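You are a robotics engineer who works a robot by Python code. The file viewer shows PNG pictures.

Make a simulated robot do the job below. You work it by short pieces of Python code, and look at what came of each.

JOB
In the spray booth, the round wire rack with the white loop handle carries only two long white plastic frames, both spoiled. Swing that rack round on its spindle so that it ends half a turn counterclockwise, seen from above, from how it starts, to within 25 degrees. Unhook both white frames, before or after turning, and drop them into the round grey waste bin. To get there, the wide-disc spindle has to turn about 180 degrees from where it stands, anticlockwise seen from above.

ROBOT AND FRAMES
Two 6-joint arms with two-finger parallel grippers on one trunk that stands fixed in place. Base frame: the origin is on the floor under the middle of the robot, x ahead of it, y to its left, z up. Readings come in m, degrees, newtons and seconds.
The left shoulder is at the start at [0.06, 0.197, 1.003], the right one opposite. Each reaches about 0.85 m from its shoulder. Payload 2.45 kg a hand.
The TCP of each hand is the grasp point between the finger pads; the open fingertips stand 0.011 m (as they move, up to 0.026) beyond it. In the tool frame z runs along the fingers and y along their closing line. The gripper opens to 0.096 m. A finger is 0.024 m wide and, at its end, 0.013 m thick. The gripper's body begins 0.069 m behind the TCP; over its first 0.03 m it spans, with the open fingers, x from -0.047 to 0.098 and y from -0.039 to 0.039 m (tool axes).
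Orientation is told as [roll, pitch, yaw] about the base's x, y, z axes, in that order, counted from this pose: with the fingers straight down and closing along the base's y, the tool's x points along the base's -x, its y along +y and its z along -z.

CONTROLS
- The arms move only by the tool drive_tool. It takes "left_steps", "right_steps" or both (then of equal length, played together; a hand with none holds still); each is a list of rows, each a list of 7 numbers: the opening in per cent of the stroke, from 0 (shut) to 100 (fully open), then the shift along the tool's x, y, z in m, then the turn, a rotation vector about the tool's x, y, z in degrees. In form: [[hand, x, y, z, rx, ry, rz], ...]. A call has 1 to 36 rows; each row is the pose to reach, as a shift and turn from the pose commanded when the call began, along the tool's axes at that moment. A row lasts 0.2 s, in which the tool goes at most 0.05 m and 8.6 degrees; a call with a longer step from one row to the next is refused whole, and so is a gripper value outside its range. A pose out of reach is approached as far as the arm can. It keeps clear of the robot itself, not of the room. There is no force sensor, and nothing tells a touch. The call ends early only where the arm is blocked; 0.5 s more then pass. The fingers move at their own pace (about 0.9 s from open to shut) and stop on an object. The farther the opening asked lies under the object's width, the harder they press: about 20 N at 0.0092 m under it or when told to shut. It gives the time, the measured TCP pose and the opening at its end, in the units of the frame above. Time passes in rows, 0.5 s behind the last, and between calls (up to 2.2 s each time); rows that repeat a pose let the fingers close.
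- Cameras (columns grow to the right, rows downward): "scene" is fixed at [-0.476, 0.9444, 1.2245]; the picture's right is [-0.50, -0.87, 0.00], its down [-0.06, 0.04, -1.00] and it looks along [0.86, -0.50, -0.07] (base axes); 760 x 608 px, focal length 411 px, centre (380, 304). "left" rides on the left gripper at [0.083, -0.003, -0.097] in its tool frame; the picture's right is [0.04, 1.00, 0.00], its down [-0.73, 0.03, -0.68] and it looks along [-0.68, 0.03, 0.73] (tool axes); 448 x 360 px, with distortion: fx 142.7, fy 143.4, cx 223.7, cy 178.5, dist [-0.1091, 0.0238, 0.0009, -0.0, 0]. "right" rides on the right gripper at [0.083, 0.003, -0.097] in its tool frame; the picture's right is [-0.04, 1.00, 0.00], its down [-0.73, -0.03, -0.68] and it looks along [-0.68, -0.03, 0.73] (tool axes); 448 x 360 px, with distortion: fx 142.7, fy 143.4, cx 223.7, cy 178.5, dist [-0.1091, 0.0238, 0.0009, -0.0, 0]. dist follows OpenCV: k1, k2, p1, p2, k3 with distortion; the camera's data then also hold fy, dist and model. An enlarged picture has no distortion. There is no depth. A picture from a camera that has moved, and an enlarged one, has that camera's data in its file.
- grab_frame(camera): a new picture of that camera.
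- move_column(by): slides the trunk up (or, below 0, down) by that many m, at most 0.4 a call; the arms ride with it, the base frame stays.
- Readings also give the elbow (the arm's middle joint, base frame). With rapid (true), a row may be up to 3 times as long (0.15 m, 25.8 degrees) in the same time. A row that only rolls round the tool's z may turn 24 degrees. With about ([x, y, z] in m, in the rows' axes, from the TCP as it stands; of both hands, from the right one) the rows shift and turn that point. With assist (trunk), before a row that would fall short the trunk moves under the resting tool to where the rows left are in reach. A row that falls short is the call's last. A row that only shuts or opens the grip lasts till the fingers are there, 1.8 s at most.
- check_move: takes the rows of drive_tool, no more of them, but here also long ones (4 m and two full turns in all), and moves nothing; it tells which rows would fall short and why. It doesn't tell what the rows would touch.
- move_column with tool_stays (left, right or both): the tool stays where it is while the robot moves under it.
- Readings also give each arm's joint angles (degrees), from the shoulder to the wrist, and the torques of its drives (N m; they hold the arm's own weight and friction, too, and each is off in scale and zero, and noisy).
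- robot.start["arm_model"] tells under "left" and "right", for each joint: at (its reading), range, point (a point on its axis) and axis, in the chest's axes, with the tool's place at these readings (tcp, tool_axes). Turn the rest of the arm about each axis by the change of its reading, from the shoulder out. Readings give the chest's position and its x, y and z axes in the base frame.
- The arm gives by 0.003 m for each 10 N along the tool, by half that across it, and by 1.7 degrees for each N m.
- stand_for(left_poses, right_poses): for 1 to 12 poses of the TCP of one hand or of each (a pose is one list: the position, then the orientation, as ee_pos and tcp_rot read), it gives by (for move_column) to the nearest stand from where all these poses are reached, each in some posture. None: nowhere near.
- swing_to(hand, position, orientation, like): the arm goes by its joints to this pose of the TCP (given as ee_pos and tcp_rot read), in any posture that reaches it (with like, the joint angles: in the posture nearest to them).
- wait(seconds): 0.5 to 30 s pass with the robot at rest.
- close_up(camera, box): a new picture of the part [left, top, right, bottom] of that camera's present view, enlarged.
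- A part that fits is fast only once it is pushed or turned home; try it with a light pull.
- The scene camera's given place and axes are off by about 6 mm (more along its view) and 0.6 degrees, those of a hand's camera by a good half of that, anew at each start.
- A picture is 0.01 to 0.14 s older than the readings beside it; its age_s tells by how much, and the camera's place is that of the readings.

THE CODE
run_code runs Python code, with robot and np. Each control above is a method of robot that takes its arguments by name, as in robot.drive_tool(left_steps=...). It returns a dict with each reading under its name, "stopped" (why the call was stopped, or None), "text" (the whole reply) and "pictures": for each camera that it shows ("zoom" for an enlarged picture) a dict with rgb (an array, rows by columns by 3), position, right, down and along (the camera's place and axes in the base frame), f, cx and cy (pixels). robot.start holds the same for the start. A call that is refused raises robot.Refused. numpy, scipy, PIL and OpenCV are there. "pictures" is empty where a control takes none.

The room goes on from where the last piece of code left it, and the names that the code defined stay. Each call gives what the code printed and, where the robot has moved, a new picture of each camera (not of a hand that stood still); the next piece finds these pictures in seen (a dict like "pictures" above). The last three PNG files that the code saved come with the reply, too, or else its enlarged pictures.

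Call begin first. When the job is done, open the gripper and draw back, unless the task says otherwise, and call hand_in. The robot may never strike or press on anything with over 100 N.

Request:
begin()

```text
The code runs in /workdir/runs/start0.
time: 0.0
left_ee_pos: [0.4149, 0.1973, 1.2425]
left_tcp_rot: [0.0, 0.0, -0.1]
left_width: 0.0962
left_joint angles: [-24.1, 16.1, 0.0, 55.9, -20.2, 115.0, 16.5]
left_joint torques: [-3.69, -8.67, 0.21, -5.08, -0.22, 0.03, 0.08]
left_elbow: [0.1755, 0.2526, 1.3144]
right_ee_pos: [0.5239, -0.1977, 1.0806]
right_tcp_rot: [0.0, 0.0, 0.0]
right_width: 0.096
right_joint angles: [-12.5, 27.8, 0.0, 68.8, -19.6, 88.1, 14.0]
right_joint torques: [-5.31, -12.91, -0.26, -5.76, 0.04, -0.13, -0.03]
right_elbow: [0.2426, -0.2546, 1.2819]
trunk travel left (down, up): [-0.478, 0.112]
chest position: [0.0008, -0.001, 1.0007]
chest axes: [[1.0, 0.0, -0.0006], [0.0, 1.0, 0.0], [0.0006, 0.0, 1.0]]
at 0 s; pictures: scene, right, left
```

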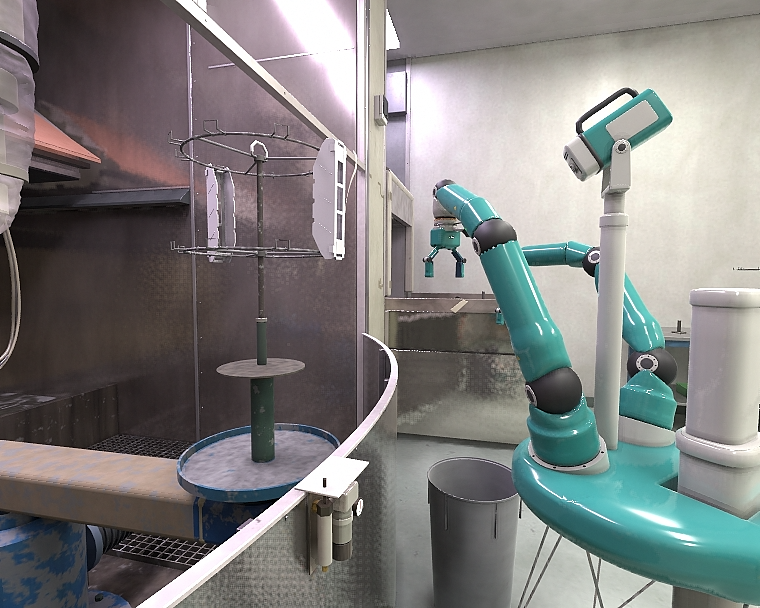

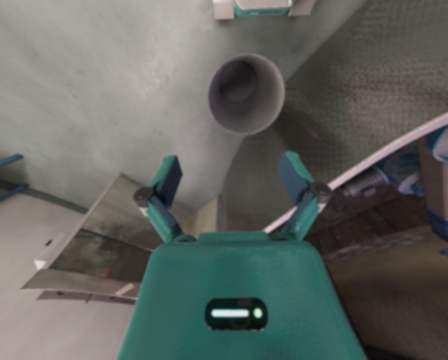

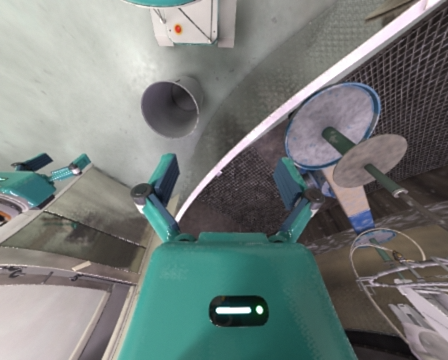

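```python
print(robot.start.keys())
print(robot.start["arm_model"])
for k,v in robot.start["pictures"].items():
    print(k,{a:b for a,b in v.items() if a!='rgb'})
r=robot.close_up(camera="scene",box=[150,100,380,284])
r=robot.close_up(camera="scene",box=[280,120,380,200])
r=robot.close_up(camera="scene",box=[180,130,280,210])
```

```text
dict_keys(['stopped', 'text', 'time', 'left_ee_pos', 'left_tcp_rot', 'left_width', 'left_joint angles', 'left_joint torques', 'left_elbow', 'right_ee_pos', 'right_tcp_rot', 'right_width', 'right_joint angles', 'right_joint torques', 'right_elbow', 'trunk travel left (down, up)', 'chest position', 'chest axes', 'pictures', 'arm_model'])
{'left': {'at': [-24.1, 16.14, 0.0, 55.86, -20.18, 115.02, 16.54], 'range': [[-129.0, 129.0], [-84.0, 118.0], [0.0, 0.0], [2.0, 147.0], [-164.0, 164.0], [-115.0, 115.0], [-172.0, 172.0]], 'point': [[0.0595, 0.143, -0.147], [0.0594, 0.1972, 0.0015], [0.0849, 0.2196, 0.0961], [0.1753, 0.2553, 0.3122], [0.2445, 0.2475, 0.3811], [0.4128, 0.1973, 0.4633], [0.4129, 0.1972, 0.3933]], 'axis': [[-0.0005, 0.3429, 0.9394], [0.4084, 0.8575, -0.3128], [0.0, 0.0, 0.0], [0.4084, 0.8575, -0.3128], [-0.868, 0.2588, -0.4239], [0.2859, 0.9583, -0.0004], [-0.0009, 0.0007, 1.0]], 'slides': [False, False, False, False, False, False, False], 'tcp': [0.4131, 0.1971, 0.2417], 'tool_axes': [[-1.0, 0.0012, -0.0009], [0.0012, 1.0, -0.0007], [0.0009, -0.0007, -1.0]]}, 'right': {'at': [-12.53, 27.76, 0.0, 68.83, -19.56, 88.06, 14.0], 'range': [[-129.0, 129.0], [-84.0, 118.0], [0.0, 0.0], [2.0, 147.0], [-164.0, 164.0], [-115.0, 115.0], [-172.0, 172.0]], 'point': [[0.0595, -0.143, -0.147], [0.0594, -0.1972, 0.0015], [0.105, -0.2181, 0.0885], [0.2421, -0.2549, 0.2784], [0.3346, -0.2441, 0.3088], [0.5226, -0.1973, 0.3023], [0.5227, -0.1972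, 0.2323]], 'axis': [[0.0005, 0.3429, -0.9394], [-0.2172, 0.917, 0.3346], [0.0, 0.0, 0.0], [-0.2172, 0.917, 0.3346], [0.9698, 0.2418, -0.0332], [-0.2419, 0.9703, 0.0001], [0.0007, 0.0002, -1.0]], 'slides': [False, False, False, False, False, False, False], 'tcp': [0.5228, -0.1972, 0.0807], 'tool_axes': [[-1.0, 0.0, -0.0007], [0.0, 1.0, 0.0002], [0.0007, 0.0002, -1.0]]}}
scene {'position': array([-0.476 ,  0.9444,  1.2245]), 'right': array([-0.5004, -0.8658,  0.    ]), 'down': array([-0.0633,  0.0366, -0.9973]), 'along': array([ 0.8635, -0.4991, -0.0732]), 'f': 411.0, 'cx': 380.0, 'cy': 304.0, 'age_s': 0.041}
right {'position': array([ 0.4408, -0.1944,  1.1781]), 'right': array([ 3.980e-02,  9.992e-01, -4.000e-04]), 'down': array([ 0.7336, -0.0289,  0.679 ]), 'along': array([ 0.6785, -0.0273, -0.7341]), 'f': 142.7, 'cx': 223.7, 'cy': 178.5, 'fy': 143.4, 'dist': array([-0.1091,  0.0238,  0.0009, -0.    ,  0.    ]), 'model': 'radial', 'age_s': 0.052}
left {'position': array([0.3319, 0.1928, 1.3377]), 'right': array([-0.0395,  0.9992,  0.    ]), 'down': array([0.7338, 0.0289, 0.6788]), 'along': array([ 0.6783,  0.0268, -0.7343]), 'f': 142.7, 'cx': 223.7, 'cy': 178.5, 'fy': 143.4, 'dist': array([-0.1091,  0.0238,  0.0009, -0.    ,  0.    ]), 'model': 'radial', 'age_s': 0.035}
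at 0 s; pictures: 002_zoom.png, 003_zoom.png, 004_zoom.png
```

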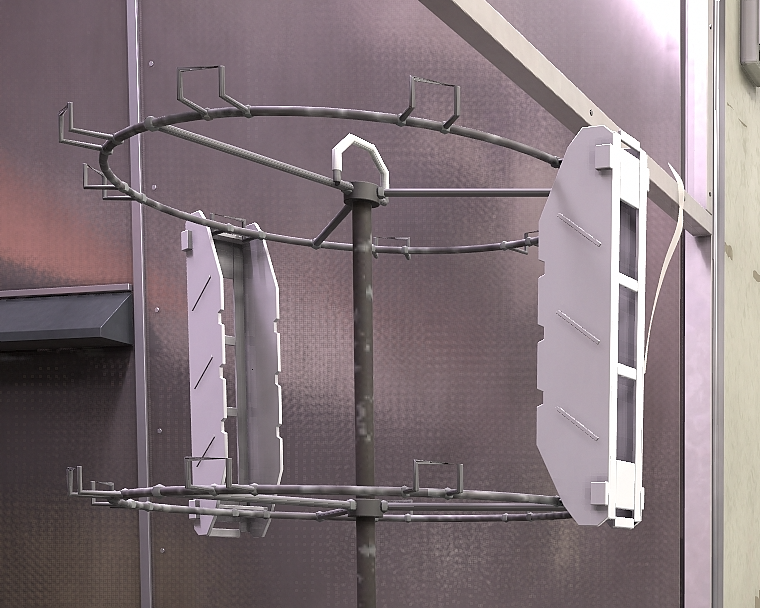

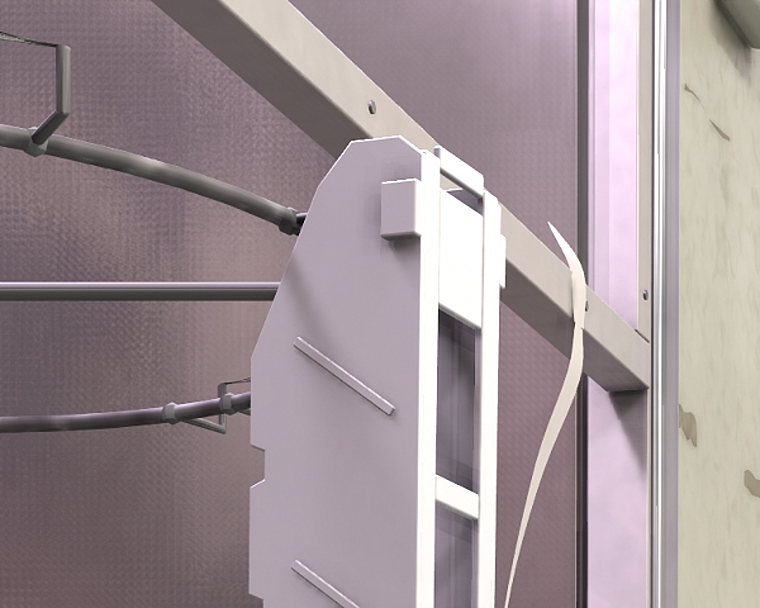

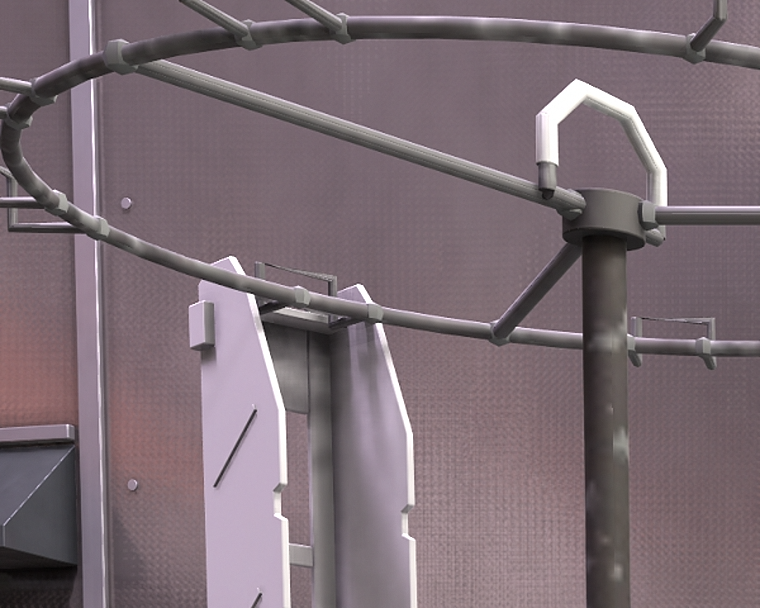

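```python
from scipy.spatial.transform import Rotation as Rot
import cv2
from PIL import Image
S0=robot.start["pictures"]
for k in S0: Image.fromarray(S0[k]['rgb']).save(f'start_{k}.png')
r=robot.close_up(camera="scene",box=[160,290,400,540])
r=robot.close_up(camera="left",box=[268,60,448,360])
r=robot.close_up(camera="scene",box=[280,200,380,280])
```

```text
at 0 s; pictures: start_scene.png, start_right.png, start_left.png
```

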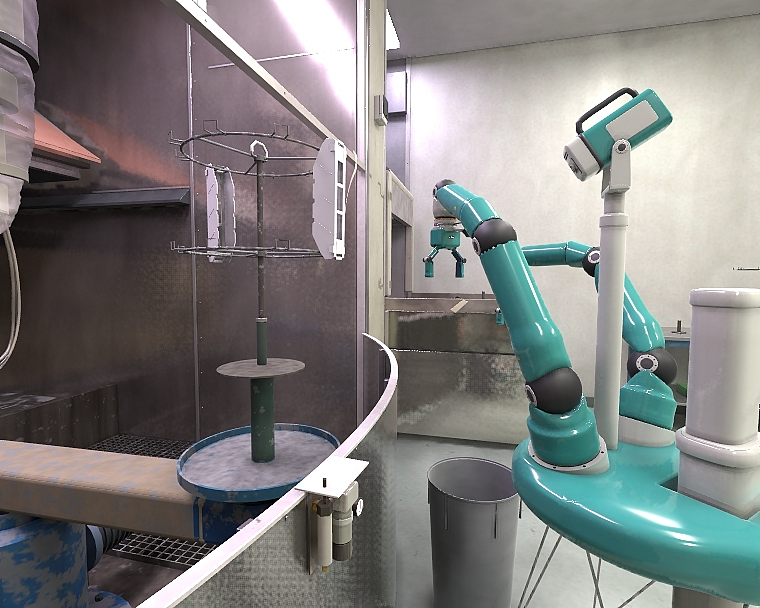

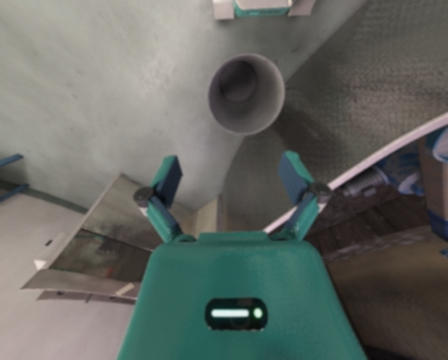

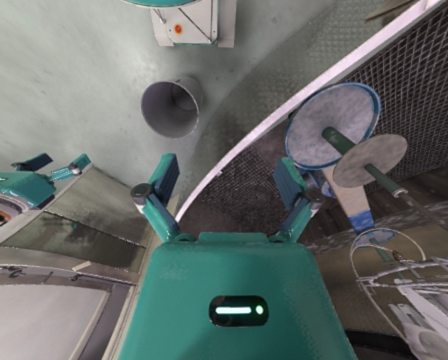

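```python
def ray(p,u,v):
    fy=p.get('fy',p['f'])
    if 'dist' in p and p['dist'] is not None:
        K=np.array([[p['f'],0,p['cx']],[0,fy,p['cy']],[0,0,1.]])
        x=(u-p['cx'])/p['f']; y=(v-p['cy'])/fy
        k1,k2,p1,p2,k3=p['dist']
        xu,yu=x,y
        for i in range(200):
            r2=xu*xu+yu*yu
            rad=1+k1*r2+k2*r2**2+k3*r2**3
            dx=2*p1*xu*yu+p2*(r2+2*xu*xu); dy=p1*(r2+2*yu*yu)+2*p2*xu*yu
            xu=0.5*xu+0.5*(x-dx)/rad; yu=0.5*yu+0.5*(y-dy)/rad
        x,y=xu,yu
    else:
        x=(u-p['cx'])/p['f']; y=(v-p['cy'])/fy
    d=np.array(p['along'])+x*np.array(p['right'])+y*np.array(p['down'])
    return np.array(p['position']),d/np.linalg.norm(d)
def proj(p,X):
    X=np.atleast_2d(X)-np.array(p['position'])
    z=X@np.array(p['along']); x=X@np.array(p['right'])/z; y=X@np.array(p['down'])/z
    if 'dist' in p and p['dist'] is not None:
        k1,k2,p1,p2,k3=p['dist']
        r2=x*x+y*y; rad=1+k1*r2+k2*r2**2+k3*r2**3
        x,y=x*rad+2*p1*x*y+p2*(r2+2*x*x), y*rad+p1*(r2+2*y*y)+2*p2*x*y
    out=np.stack([p['cx']+p['f']*x,p['cy']+p.get('fy',p['f'])*y],1)
    out[z<=0.005]=np.nan
    return out
def tri(*obs):
    A=np.zeros((3,3));b=np.zeros(3);rs=[]
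    for p,u,v in obs:
        o,d=ray(p,u,v);M=np.eye(3)-np.outer(d,d);A+=M;b+=M@o;rs.append((o,M))
    X=np.linalg.solve(A,b)
    return X,[round(float(np.linalg.norm(M@(X-o))),4) for o,M in rs]
def atz(p,u,v,z):
    o,d=ray(p,u,v);return o+d*(z-o[2])/d[2]
np.set_printoptions(precision=4,suppress=True)
sc,L,Rr=S0['scene'],S0['left'],S0['right']
print('bin',tri((sc,474,478),(L,170,109),(Rr,246,94)))
print('disc',tri((sc,261,367),(L,370,162)))
print('base',tri((sc,263,458),(L,330,134)))
print('collar',tri((sc,262,319),(L,402,193)))
r=robot.close_up(camera="left",box=[268,60,448,360])
r=robot.close_up(camera="scene",box=[160,290,400,540])
r=robot.close_up(camera="scene",box=[280,200,380,280])
```

```text
bin (array([ 0.5933, -0.0965,  0.4801]), [0.0231, 0.0137, 0.0116])
disc (array([0.5622, 0.6911, 0.988 ]), [0.0017, 0.0017])
base (array([0.5761, 0.6904, 0.7483]), [0.0028, 0.0028])
collar (array([0.5708, 0.6857, 1.1125]), [0.0023, 0.0023])
at 0 s; pictures: 008_zoom.png, 009_zoom.png, 010_zoom.png
```

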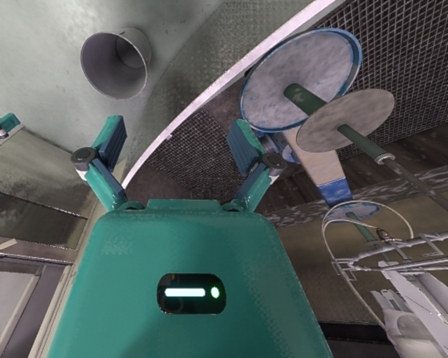

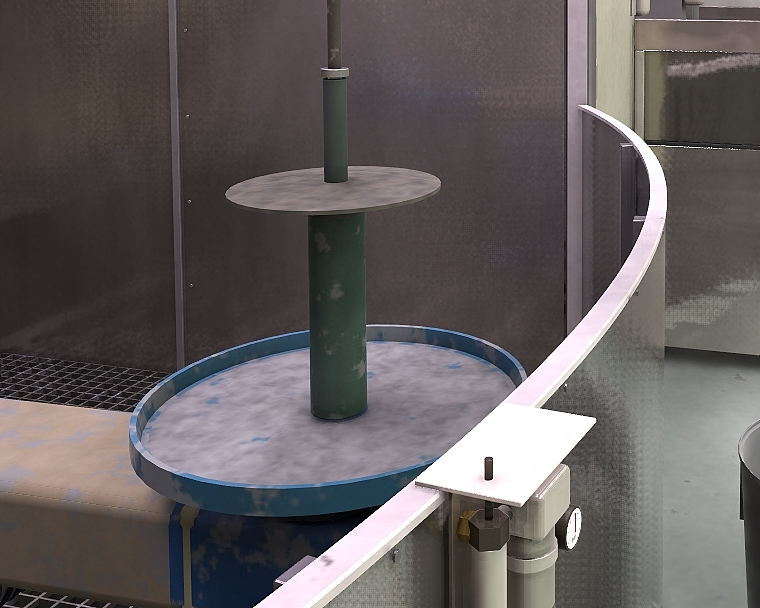

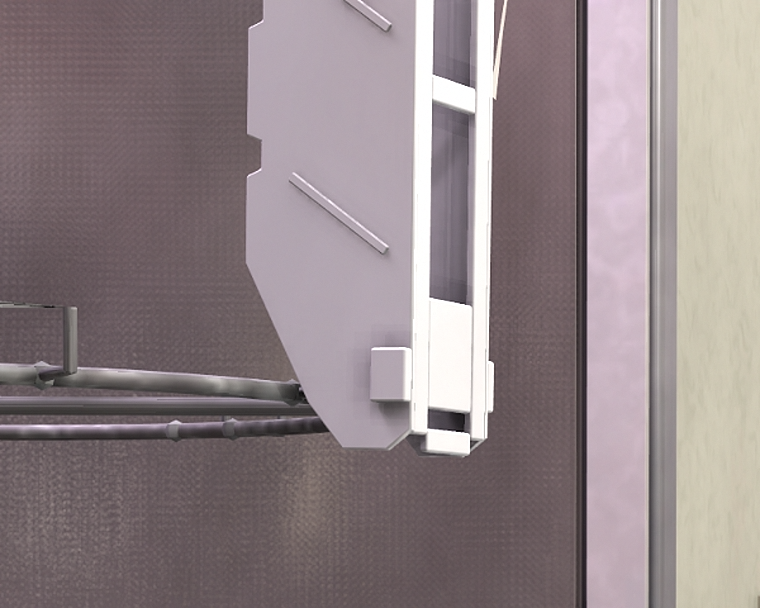

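```python
r=robot.close_up(camera="scene",box=[150,100,380,284]); Z0=r['pictures']['zoom']
print({a:b for a,b in Z0.items() if a!='rgb'})
Image.fromarray(Z0['rgb']).resize((1520,1216),Image.LANCZOS).save('z0.png')
C=np.array([0.570,0.688])
def onaxis(p,u,v):
    o,d=ray(p,u,v);t=(C-o[:2])@d[:2]/(d[:2]@d[:2]);return o+t*d
print(onaxis(Z0,363,192),onaxis(Z0,366,507),onaxis(Z0,358,137))
zt=onaxis(Z0,363,192)[2]
for n,(u,v) in dict(a=(103,160),b=(150,124),c=(300,110),d=(450,128),e=(558,162),f=(318,244),g=(450,250),h=(530,241),i=(200,220),j=(207,114),k=(245,110),l=(403,120),m=(447,128),n=(108,145),o=(222,228),p=(253,233),q=(377,249),r=(407,250)).items():
    X=atz(Z0,u,v,zt);d=X[:2]-C;print(n,X,np.linalg.norm(d),np.degrees(np.arctan2(d[1],d[0])))
```

```text
{'position': array([-0.476 ,  0.9444,  1.2245]), 'right': array([-0.5004, -0.8658,  0.    ]), 'down': array([-0.0633,  0.0366, -0.9973]), 'along': array([ 0.8635, -0.4991, -0.0732]), 'f': 1358.2, 'cx': 760.0, 'cy': 674.1, 'age_s': 0.041}
[0.5686 0.6823 1.5087] [0.5692 0.6848 1.2754] [0.5692 0.685  1.5483]
a [0.5788 0.8565 1.5087] 0.16871711942201542 87.02713348291232
b [0.481  0.8369 1.5087] 0.17350112732386053 120.85725674962143
c [0.4067 0.7602 1.5087] 0.17858620135516012 156.15701806876982
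d [0.3936 0.6703 1.5087] 0.17727552389129284 -174.26776713581512
e [0.4265 0.584  1.5087] 0.1772661960537559 -144.0597793536067
f [0.7495 0.6763 1.5087] 0.1799220071838623 -3.7370305387981695
g [0.7139 0.5711 1.5087] 0.18534709859463483 -39.08916586923548
h [0.648  0.5217 1.5087] 0.183657767624609 -64.86185082747812
i [0.7152 0.7759 1.5087] 0.16974472339262295 31.170200373298314
j [0.443  0.8085 1.5087] 0.17510032207604 136.50996988820575
k [0.4235 0.7894 1.5087] 0.17813898859811136 145.3023367030329
l [0.3934 0.7005 1.5087] 0.1770729586353209 175.96800325377475
m [0.3946 0.672  1.5087] 0.17616345158981742 -174.7731337267674
n [0.5409 0.8563 1.5087] 0.17082525903672174 99.81632389081528
o [0.7333 0.7565 1.5087] 0.17708036361357002 22.771007760020716
p [0.7378 0.7315 1.5087] 0.17333656889330504 14.548277802211665
q [0.7422 0.6276 1.5087] 0.18253029577707083 -19.32783375730049
r [0.7328 0.6038 1.5087] 0.18323378609807575 -27.345447237184718
at 0 s; pictures: z0.png
```

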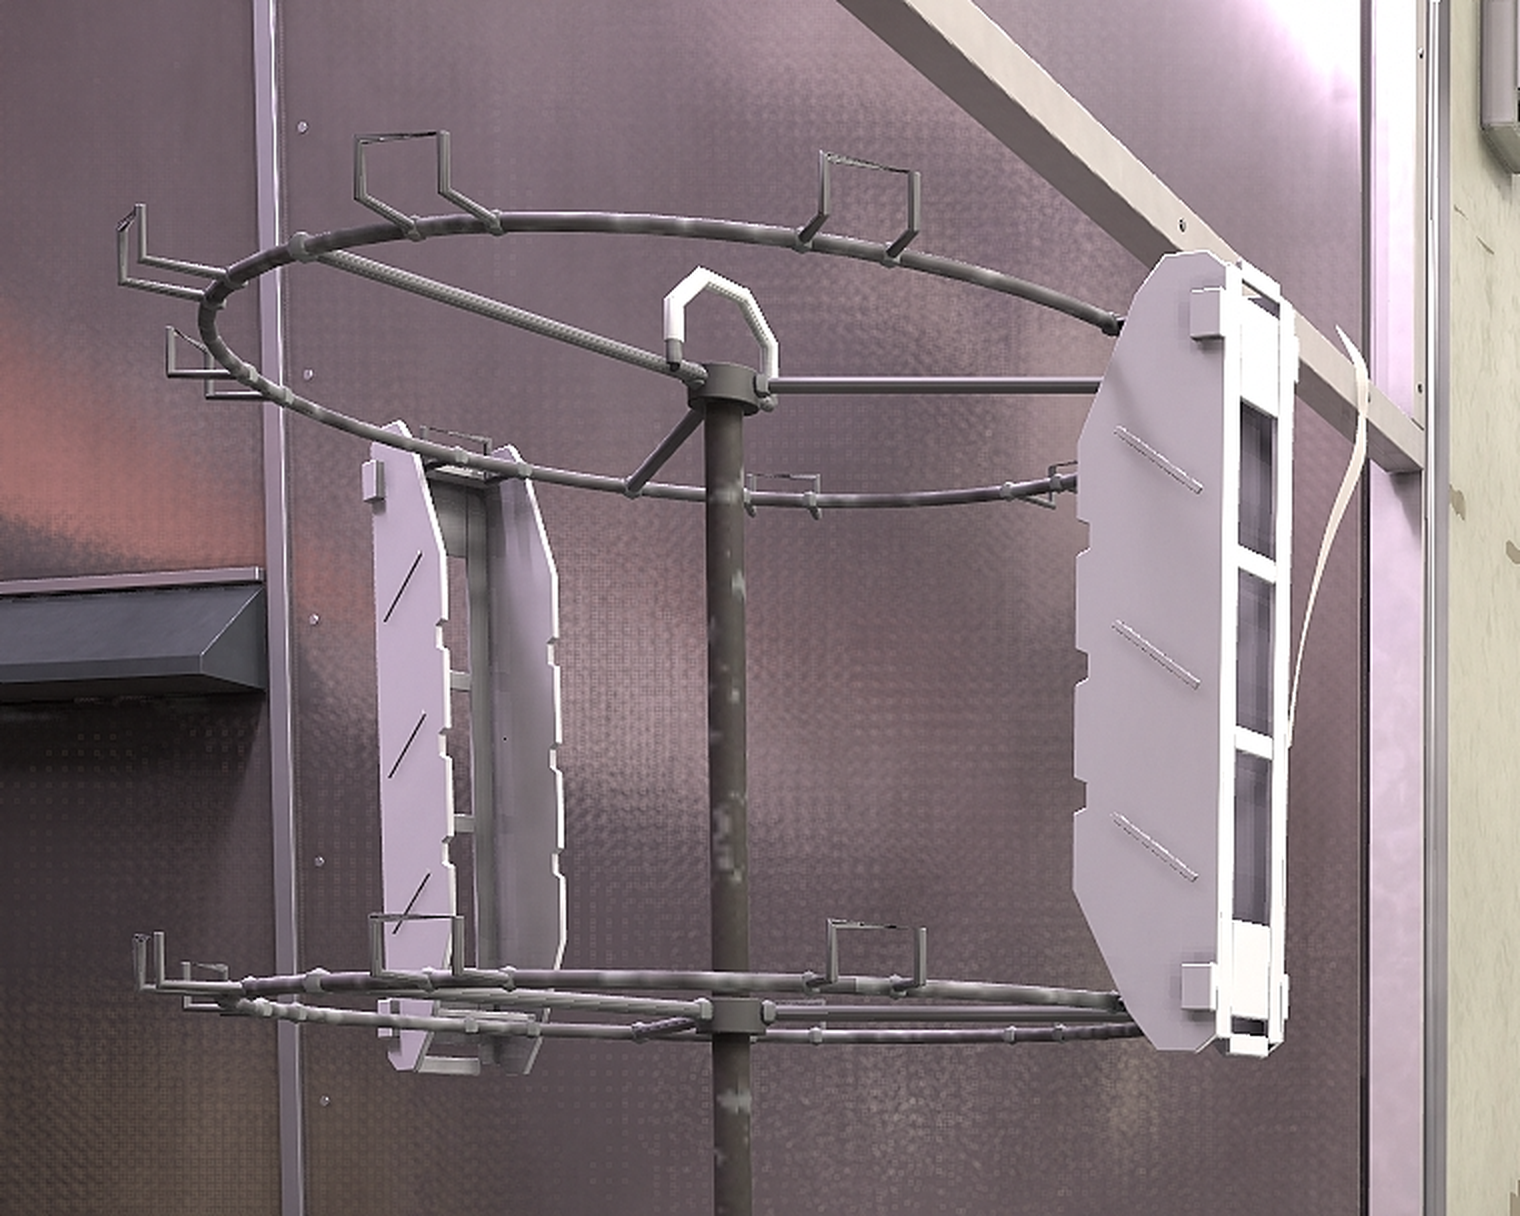

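```python
from scipy.optimize import least_squares
R0=np.diag([-1.,1,-1])
def rpy2R(r): return Rot.from_euler('xyz',r,degrees=True).as_matrix()@R0
def R2rpy(R): return Rot.from_matrix(R@R0.T).as_euler('xyz',degrees=True)
AM=robot.start['arm_model']
def fk(h,q,chest):
    m=AM[h];T=np.eye(4);pts=[]
    for i in range(7):
        p=np.array(m['point'][i]);pts.append((T@np.r_[p,1])[:3]+chest)
        a=np.array(m['axis'][i])
        if np.linalg.norm(a)<.5: continue
        Ri=Rot.from_rotvec(a/np.linalg.norm(a)*np.radians(q[i]-m['at'][i])).as_matrix()
        Ti=np.eye(4);Ti[:3,:3]=Ri;Ti[:3,3]=p-Ri@p;T=T@Ti
    P=(T@np.r_[m['tcp'],1])[:3]+chest
    R=T[:3,:3]@np.array(m['tool_axes']).T
    return P,R,np.array(pts)
IDX=[0,1,3,4,5,6]
def ik(h,P,R,q0,chest):
    rg=np.array(AM[h]['range'])[IDX]
    def f(x):
        q=np.zeros(7);q[IDX]=x
        p,r,_=fk(h,q,chest)
        return np.r_[(p-P)*5,Rot.from_matrix(r@R.T).as_rotvec()]
    s=least_squares(f,np.clip(np.array(q0)[IDX],rg[:,0]+.01,rg[:,1]-.01),bounds=(rg[:,0],rg[:,1]))
    q=np.zeros(7);q[IDX]=s.x
    return q,np.linalg.norm(s.fun)
def ikall(h,P,R,chest,n=25):
    rg=np.array(AM[h]['range']);out=[];rs=np.random.RandomState(0)
    for i in range(n):
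        q,e=ik(h,P,R,rs.uniform(rg[:,0],rg[:,1]),chest)
        if e<2e-3 and not any(np.abs(q-o).max()<2 for o in out): out.append(q)
    return out
def toolR(az,el=0,roll=0):
    # fingers point to azimuth az, elevation el ; roll 0 = camera below
    return Rot.from_euler('z',az,degrees=True).as_matrix()@Rot.from_euler('y',-90-el,degrees=True).as_matrix()@R0@Rot.from_euler('z',roll,degrees=True).as_matrix()
def pol(r,a,z): return np.array([C[0]+r*np.cos(np.radians(a)),C[1]+r*np.sin(np.radians(a)),z])
ch=np.array(robot.start['chest position'])
for dz in (0,0.1):
  for rr in (0.21,0.33):
    for roll in (0,180):
        print(dz,rr,roll,[q.round(0) for q in ikall('left',pol(rr,-139.5,1.39),toolR(40.5,0,roll),ch+[0,0,dz],12)])
# fence
for (u,v) in [(440,2),(380,42),(330,75),(290,103),(250,137),(220,167),(195,195),(178,218)]:
    print([atz(L,u,v,z)[:2] for z in (0.85,0.9,0.95)])
for (u,v) in [(150,604),(230,550),(300,495),(350,447),(385,405),(395,370),(385,346),(365,335)]:
    print([atz(sc,u,v,z)[:2] for z in (0.85,0.9,0.95)])
```

```text
0 0.21 0 [array([ 20., -19.,   0.,  94., -86.,  18.,  66.]), array([  20.,  -19.,    0.,   94.,   94.,  -18., -114.])]
0 0.21 180 [array([  20.,  -19.,    0.,   94.,  -86.,   18., -114.]), array([ 20., -19.,   0.,  94.,  94., -18.,  66.])]
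0 0.33 0 [array([ -5., -36.,   0., 109., -90.,  42.,  62.]), array([  -5.,  -36.,    0.,  109.,   90.,  -42., -117.])]
0 0.33 180 [array([  -5.,  -36.,    0.,  109.,  -90.,   42., -118.]), array([ -5., -36.,   0., 109.,  90., -42.,  62.])]
0.1 0.21 0 [array([ 29., -20.,   0., 114.,  30., -20., -46.]), array([  29.,  -20.,    0.,  114., -150.,   19.,  133.])]
0.1 0.21 180 [array([  29.,  -20.,    0.,  114., -150.,   19.,  -47.]), array([ 29., -20.,   0., 114.,  30., -19., 134.])]
0.1 0.33 0 [array([  17.,  -40.,    0.,  130., -120.,   25.,  102.]), array([ 17., -40.,   0., 130.,  60., -25., -78.])]
0.1 0.33 180 [array([  17.,  -40.,    0.,  130., -120.,   25.,  -78.]), array([ 16., -40.,   0., 130.,  60., -25., 102.])]
[array([0.2316, 0.669 ]), array([0.2419, 0.6202]), array([0.2522, 0.5714])]
[array([0.276 , 0.6043]), array([0.2817, 0.5621]), array([0.2874, 0.5199])]
[array([0.3519, 0.5104]), array([0.3498, 0.4778]), array([0.3478, 0.4453])]
[array([0.4416, 0.4126]), array([0.4303, 0.3901]), array([0.4191, 0.3675])]
[array([0.5699, 0.2999]), array([0.5455, 0.2889]), array([0.5211, 0.2779])]
[array([0.7155, 0.1919]), array([0.6762, 0.192 ]), array([0.6368, 0.1921])]
[array([0.9054, 0.0649]), array([0.8466, 0.078 ]), array([0.7878, 0.0911])]
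[array([ 1.1364, -0.0684]), array([ 1.0539, -0.0416]), array([ 0.9714, -0.0148])]
[array([0.0369, 0.9501]), array([-0.0315,  0.9493]), array([-0.1   ,  0.9486])]
[array([0.0875, 0.8543]), array([0.0122, 0.8663]), array([-0.063 ,  0.8784])]
[array([0.174 , 0.7256]), array([0.0872, 0.7548]), array([0.0004, 0.784 ])]
[array([0.3065, 0.5672]), array([0.202 , 0.6176]), array([0.0976, 0.668 ])]
[array([0.5146, 0.3553]), array([0.3823, 0.434 ]), array([0.2501, 0.5126])]
[array([0.8642, 0.1021]), array([0.6853, 0.2146]), array([0.5063, 0.327 ])]
[array([ 1.3438, -0.1375]), array([1.1009, 0.0069]), array([0.8579, 0.1514])]
[array([ 1.7368, -0.2282]), array([ 1.4414, -0.0717]), array([1.146 , 0.0849])]
at 0 s; pictures: none, as the robot has not moved
```

```python
ST={'last':robot.start}
CMD={h:(np.array(robot.start[h+'_ee_pos']),rpy2R(robot.start[h+'_tcp_rot'])) for h in('left','right')}
GR={'left':100,'right':100}
def meas(h): 
    r=ST['last'];return np.array(r[h+'_ee_pos']),rpy2R(r[h+'_tcp_rot'])
def show(r,h='left'):
    print('t',r['time'],'stop',r['stopped'],'pos',r[h+'_ee_pos'],'rot',r[h+'_tcp_rot'],'w',r[h+'_width'],'\n q',r[h+'_joint angles'],'tq',r[h+'_joint torques'],'elb',r[h+'_elbow'],'chest',r['chest position'])
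def rows_for(h,poses,grips):
    P0,Rc=CMD[h]
    return [[float(g)]+[float(x) for x in Rc.T@(P-P0)]+[float(x) for x in Rot.from_matrix(Rc.T@R).as_rotvec(degrees=True)] for (P,R),g in zip(poses,grips)]
def interp(A,B,step=0.03,ang=6):
    (P0,Ra),(P1,Rb)=A,B
    rv=Rot.from_matrix(Ra.T@Rb).as_rotvec()
    n=max(1,int(np.ceil(max(np.linalg.norm(P1-P0)/step,np.degrees(np.linalg.norm(rv))/ang)-1e-9)))
    return [(P0+(P1-P0)*t,Ra@Rot.from_rotvec(rv*t).as_matrix()) for t in np.arange(1,n+1)/n]
def play(h,poses,grip=None,quiet=False,**kw):
    if grip is not None: GR[h]=grip
    for i in range(0,len(poses),36):
        ch_=poses[i:i+36]
        r=robot.drive_tool(**{h+'_steps':rows_for(h,ch_,[GR[h]]*len(ch_))},**kw)
        ST['last']=r
        Pm,Rm=meas(h)
        err=np.linalg.norm(Pm-ch_[-1][0]);ea=np.degrees(Rot.from_matrix(Rm.T@ch_[-1][1]).magnitude())
        if r['stopped'] or err>0.015 or ea>5:
            print('!!! short',err,ea);print(r['text']);CMD[h]=(Pm,Rm);return r
        CMD[h]=ch_[-1]
    if not quiet: show(r,h);print(' err',(Pm-CMD[h][0]),round(ea,2))
    return r
def path(h,wps,step=0.03,ang=6):
    cur=CMD[h];out=[]
    for w in wps:
        w=(np.array(w[0],float),w[1]);out+=interp(cur,w,step,ang);cur=w
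    return out
def go(h,wps,grip=None,step=0.03,ang=6,**kw): return play(h,path(h,wps,step,ang),grip,**kw)
def chk(h,wps):
    ps=[(np.array(p,float),R) for p,R in wps]
    r=robot.check_move(**{h+'_steps':rows_for(h,ps,[GR[h]]*len(ps))});print(r['text'])
def sim(h,poses,dz=0,every=3):
    q=np.array(ST['last'][h+'_joint angles']);c=np.array(ST['last']['chest position'])+[0,0,dz]
    for i,(P,R) in enumerate(poses):
        q,e=ik(h,P,R,q,c)
        if i%every==0 or i==len(poses)-1 or e>1e-3: print(i,P.round(3),q.round(0),round(e,3),'elb',fk(h,q,c)[2][3].round(2))
def grip(h,g,n=2): return play(h,[CMD[h]]*n,g)
wps=[(pol(0.37,-139.5,1.39),toolR(40.5))]
sim('left',path('left',wps));chk('left',wps)
```

```text
0 [0.407 0.212 1.251] [-25.  12.   0.  60. -24. 111.  18.] 0.0 elb [0.15 0.27 1.32]
3 [0.385 0.256 1.277] [-29.  -1.   0.  72. -35. 102.  23.] 0.0 elb [0.08 0.3  1.32]
6 [0.363 0.3   1.303] [-34. -12.   0.  83. -48.  94.  31.] 0.0 elb [0.03 0.33 1.31]
9 [0.341 0.345 1.329] [-39. -22.   0.  93. -63.  89.  39.] 0.0 elb [-0.01  0.36  1.29]
12 [0.318 0.389 1.355] [-41. -31.   0. 102. -78.  83.  46.] 0.0 elb [-0.05  0.39  1.26]
15 [0.296 0.433 1.381] [-35. -39.   0. 110. -92.  71.  55.] 0.0 elb [-0.09  0.39  1.23]
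16 [0.289 0.448 1.39 ] [-28. -41.   0. 112. -96.  64.  60.] 0.0 elb [-0.11  0.38  1.23]
every row is in reach
at 0 s; pictures: scene
```

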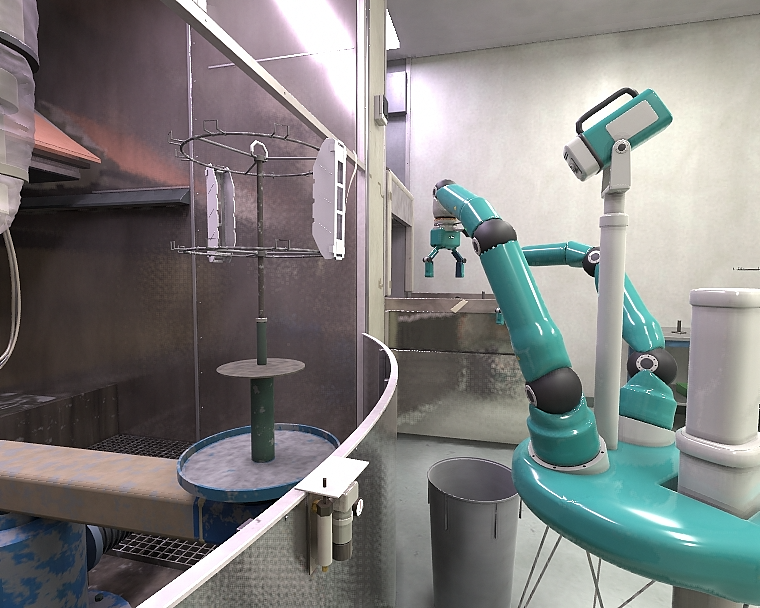

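```python
wps=[(pol(0.35,-139.5,1.39),toolR(40.5))]
r=go('left',wps)
P1=r['pictures']
```

```text
t 3.9 stop None pos [0.303, 0.4611, 1.3882] rot [65.9, -89.7, -25.4] w 0.0962 
 q [-15.5, -39.0, 0.0, 110.9, -92.5, 52.4, 61.2] tq [0.83, 3.68, 0.41, -6.08, -1.24, -0.73, 0.08] elb [-0.1147, 0.3402, 1.2507] chest [0.0005, -0.0008, 1.0007]
 err [-0.0009  0.0004 -0.0018] 0.3
at 4 s; pictures: scene, left
```

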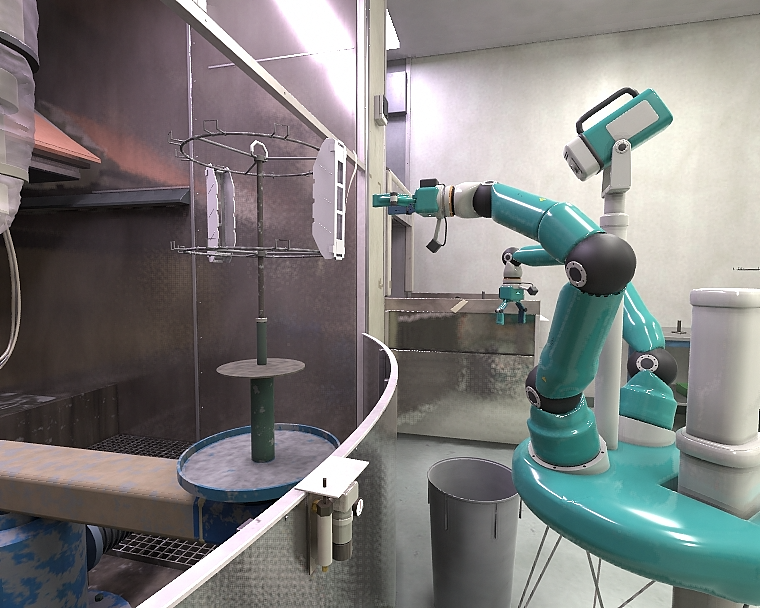

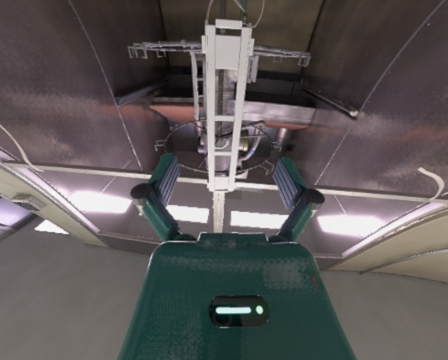

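```python
def zoom(cam,box,name=None,scale=2,rot=False):
    r=robot.close_up(camera=cam,box=box);z=r['pictures']['zoom']
    if name:
        im=Image.fromarray(z['rgb']);im=im.resize((im.width*scale,im.height*scale),Image.LANCZOS)
        if rot: im=im.rotate(180)
        im.save(name)
    return z
Za=zoom('left',[120,0,330,200],'a.png')
Zb=zoom('left',[185,10,275,90],'b.png')
Zc=zoom('left',[185,140,265,205],'c.png')
for z in (Za,Zb,Zc): print({a:b for a,b in z.items() if a!='rgb'})
```

```text
{'position': array([0.2305, 0.3951, 1.305 ]), 'right': array([-0.6488,  0.7601, -0.0364]), 'down': array([-0.5325, -0.4194,  0.7353]), 'along': array([0.5436, 0.4964, 0.6768]), 'f': 226.1, 'cx': 221.6, 'cy': 322.4, 'age_s': 0.023}
{'position': array([0.2305, 0.3951, 1.305 ]), 'right': array([-0.6488,  0.7601, -0.0364]), 'down': array([-0.5325, -0.4194,  0.7353]), 'along': array([0.5436, 0.4964, 0.6768]), 'f': 512.0, 'cx': 198.1, 'cy': 688.3, 'age_s': 0.023}
{'position': array([0.2305, 0.3951, 1.305 ]), 'right': array([-0.6488,  0.7601, -0.0364]), 'down': array([-0.5325, -0.4194,  0.7353]), 'along': array([0.5436, 0.4964, 0.6768]), 'f': 778.9, 'cx': 216.5, 'cy': 212.6, 'age_s': 0.023}
at 4 s; pictures: a.png, b.png, c.png
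```

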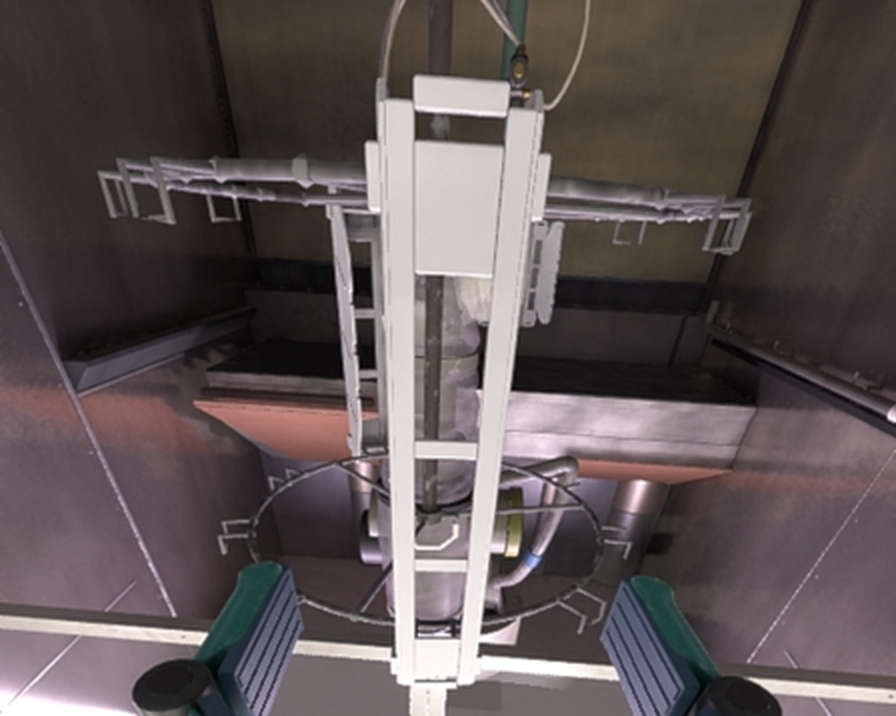

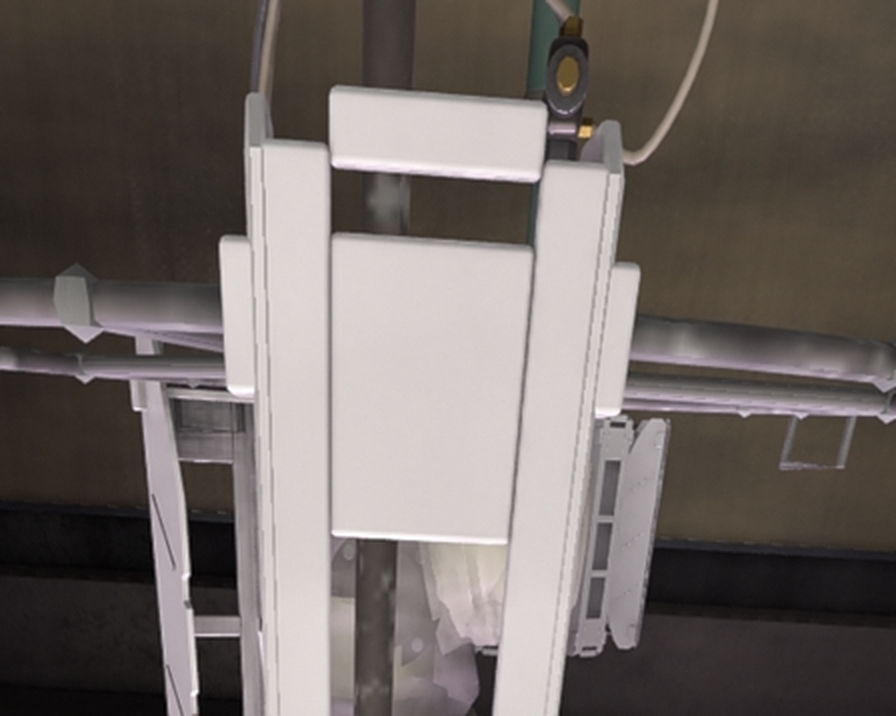

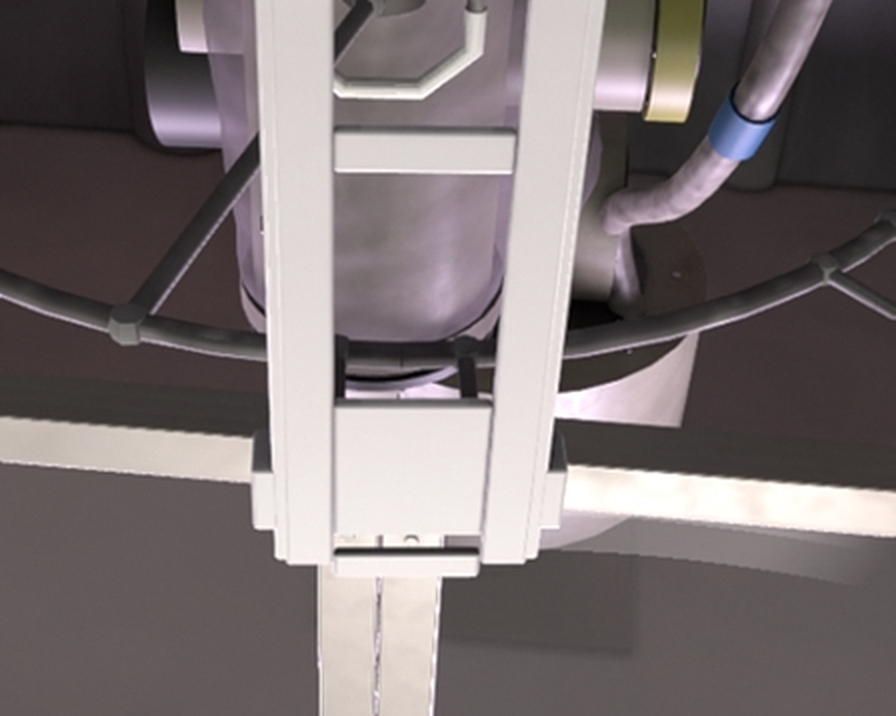

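```python
def T2(*obs): return tri(*[(p,(u+.5)/2-.5,(v+.5)/2-.5) for p,u,v in obs])
def rad(X): d=X[:2]-C;return round(np.linalg.norm(d),4),round(np.degrees(np.arctan2(d[1],d[0])),2)
for n,o in dict(botplateL=((Z0,1234,921),(Zb,507,541)),botplateR=((Z0,1268,925),(Zb,333,534)),
  topplateL=((Z0,1241,398),(Zc,490,404)),topplateR=((Z0,1275,416),(Zc,337,403)),
  barL=((Z0,1238,548),(Zc,513,173)),barR=((Z0,1275,566),(Zc,335,170)),
  botL=((Z0,1217,1037),(Zb,620,168)),botR=((Z0,1287,1043),(Zb,252,140)),
  topL=((Z0,1226,268),(Zc,538,558)),topR=((Z0,1292,302),(Zc,277,560)),
  hub=((Z0,728,395),(Za,430,518)),hookroot=((Z0,1112,324),(Zc,825,268)),hook2=((Z0,893,257),(Zc,825,268))).items():
    X,e=T2(*o);print(n,X,e,rad(X))
Zd=zoom('scene',[195,155,255,203],'d.png')
Ze=zoom('scene',[195,222,255,270],'e.png')
```

```text
botplateL [0.391  0.5571 1.3104] [0.0074, 0.0074] (np.float64(0.2218), np.float64(-143.81))
botplateR [0.4112 0.535  1.311 ] [0.007, 0.007] (np.float64(0.2205), np.float64(-136.06))
topplateL [0.384  0.5497 1.486 ] [0.0096, 0.0096] (np.float64(0.2318), np.float64(-143.38))
topplateR [0.402  0.5286 1.4868] [0.0096, 0.0096] (np.float64(0.2316), np.float64(-136.51))
barL [0.3853 0.5517 1.4373] [0.01, 0.01] (np.float64(0.2296), np.float64(-143.58))
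barR [0.4034 0.5293 1.437 ] [0.0101, 0.0101] (np.float64(0.2301), np.float64(-136.39))
botL [0.3849 0.5677 1.269 ] [0.0062, 0.0062] (np.float64(0.2208), np.float64(-146.97))
botR [0.4183 0.5258 1.2687] [0.0061, 0.0061] (np.float64(0.222), np.float64(-133.08))
topL [0.3751 0.5579 1.5249] [0.0098, 0.0098] (np.float64(0.2343), np.float64(-146.28))
topR [0.4082 0.5184 1.5278] [0.0091, 0.0091] (np.float64(0.2344), np.float64(-133.66))
hub [0.5696 0.677  1.5163] [0.0114, 0.0114] (np.float64(0.0111), np.float64(-92.21))
hookroot [0.36   0.6135 1.4853] [0.0025, 0.0025] (np.float64(0.2228), np.float64(-160.45))
hook2 [0.3941 0.6678 1.5165] [0.0087, 0.0087] (np.float64(0.1771), np.float64(-173.45))
at 4 s; pictures: d.png, e.png
```

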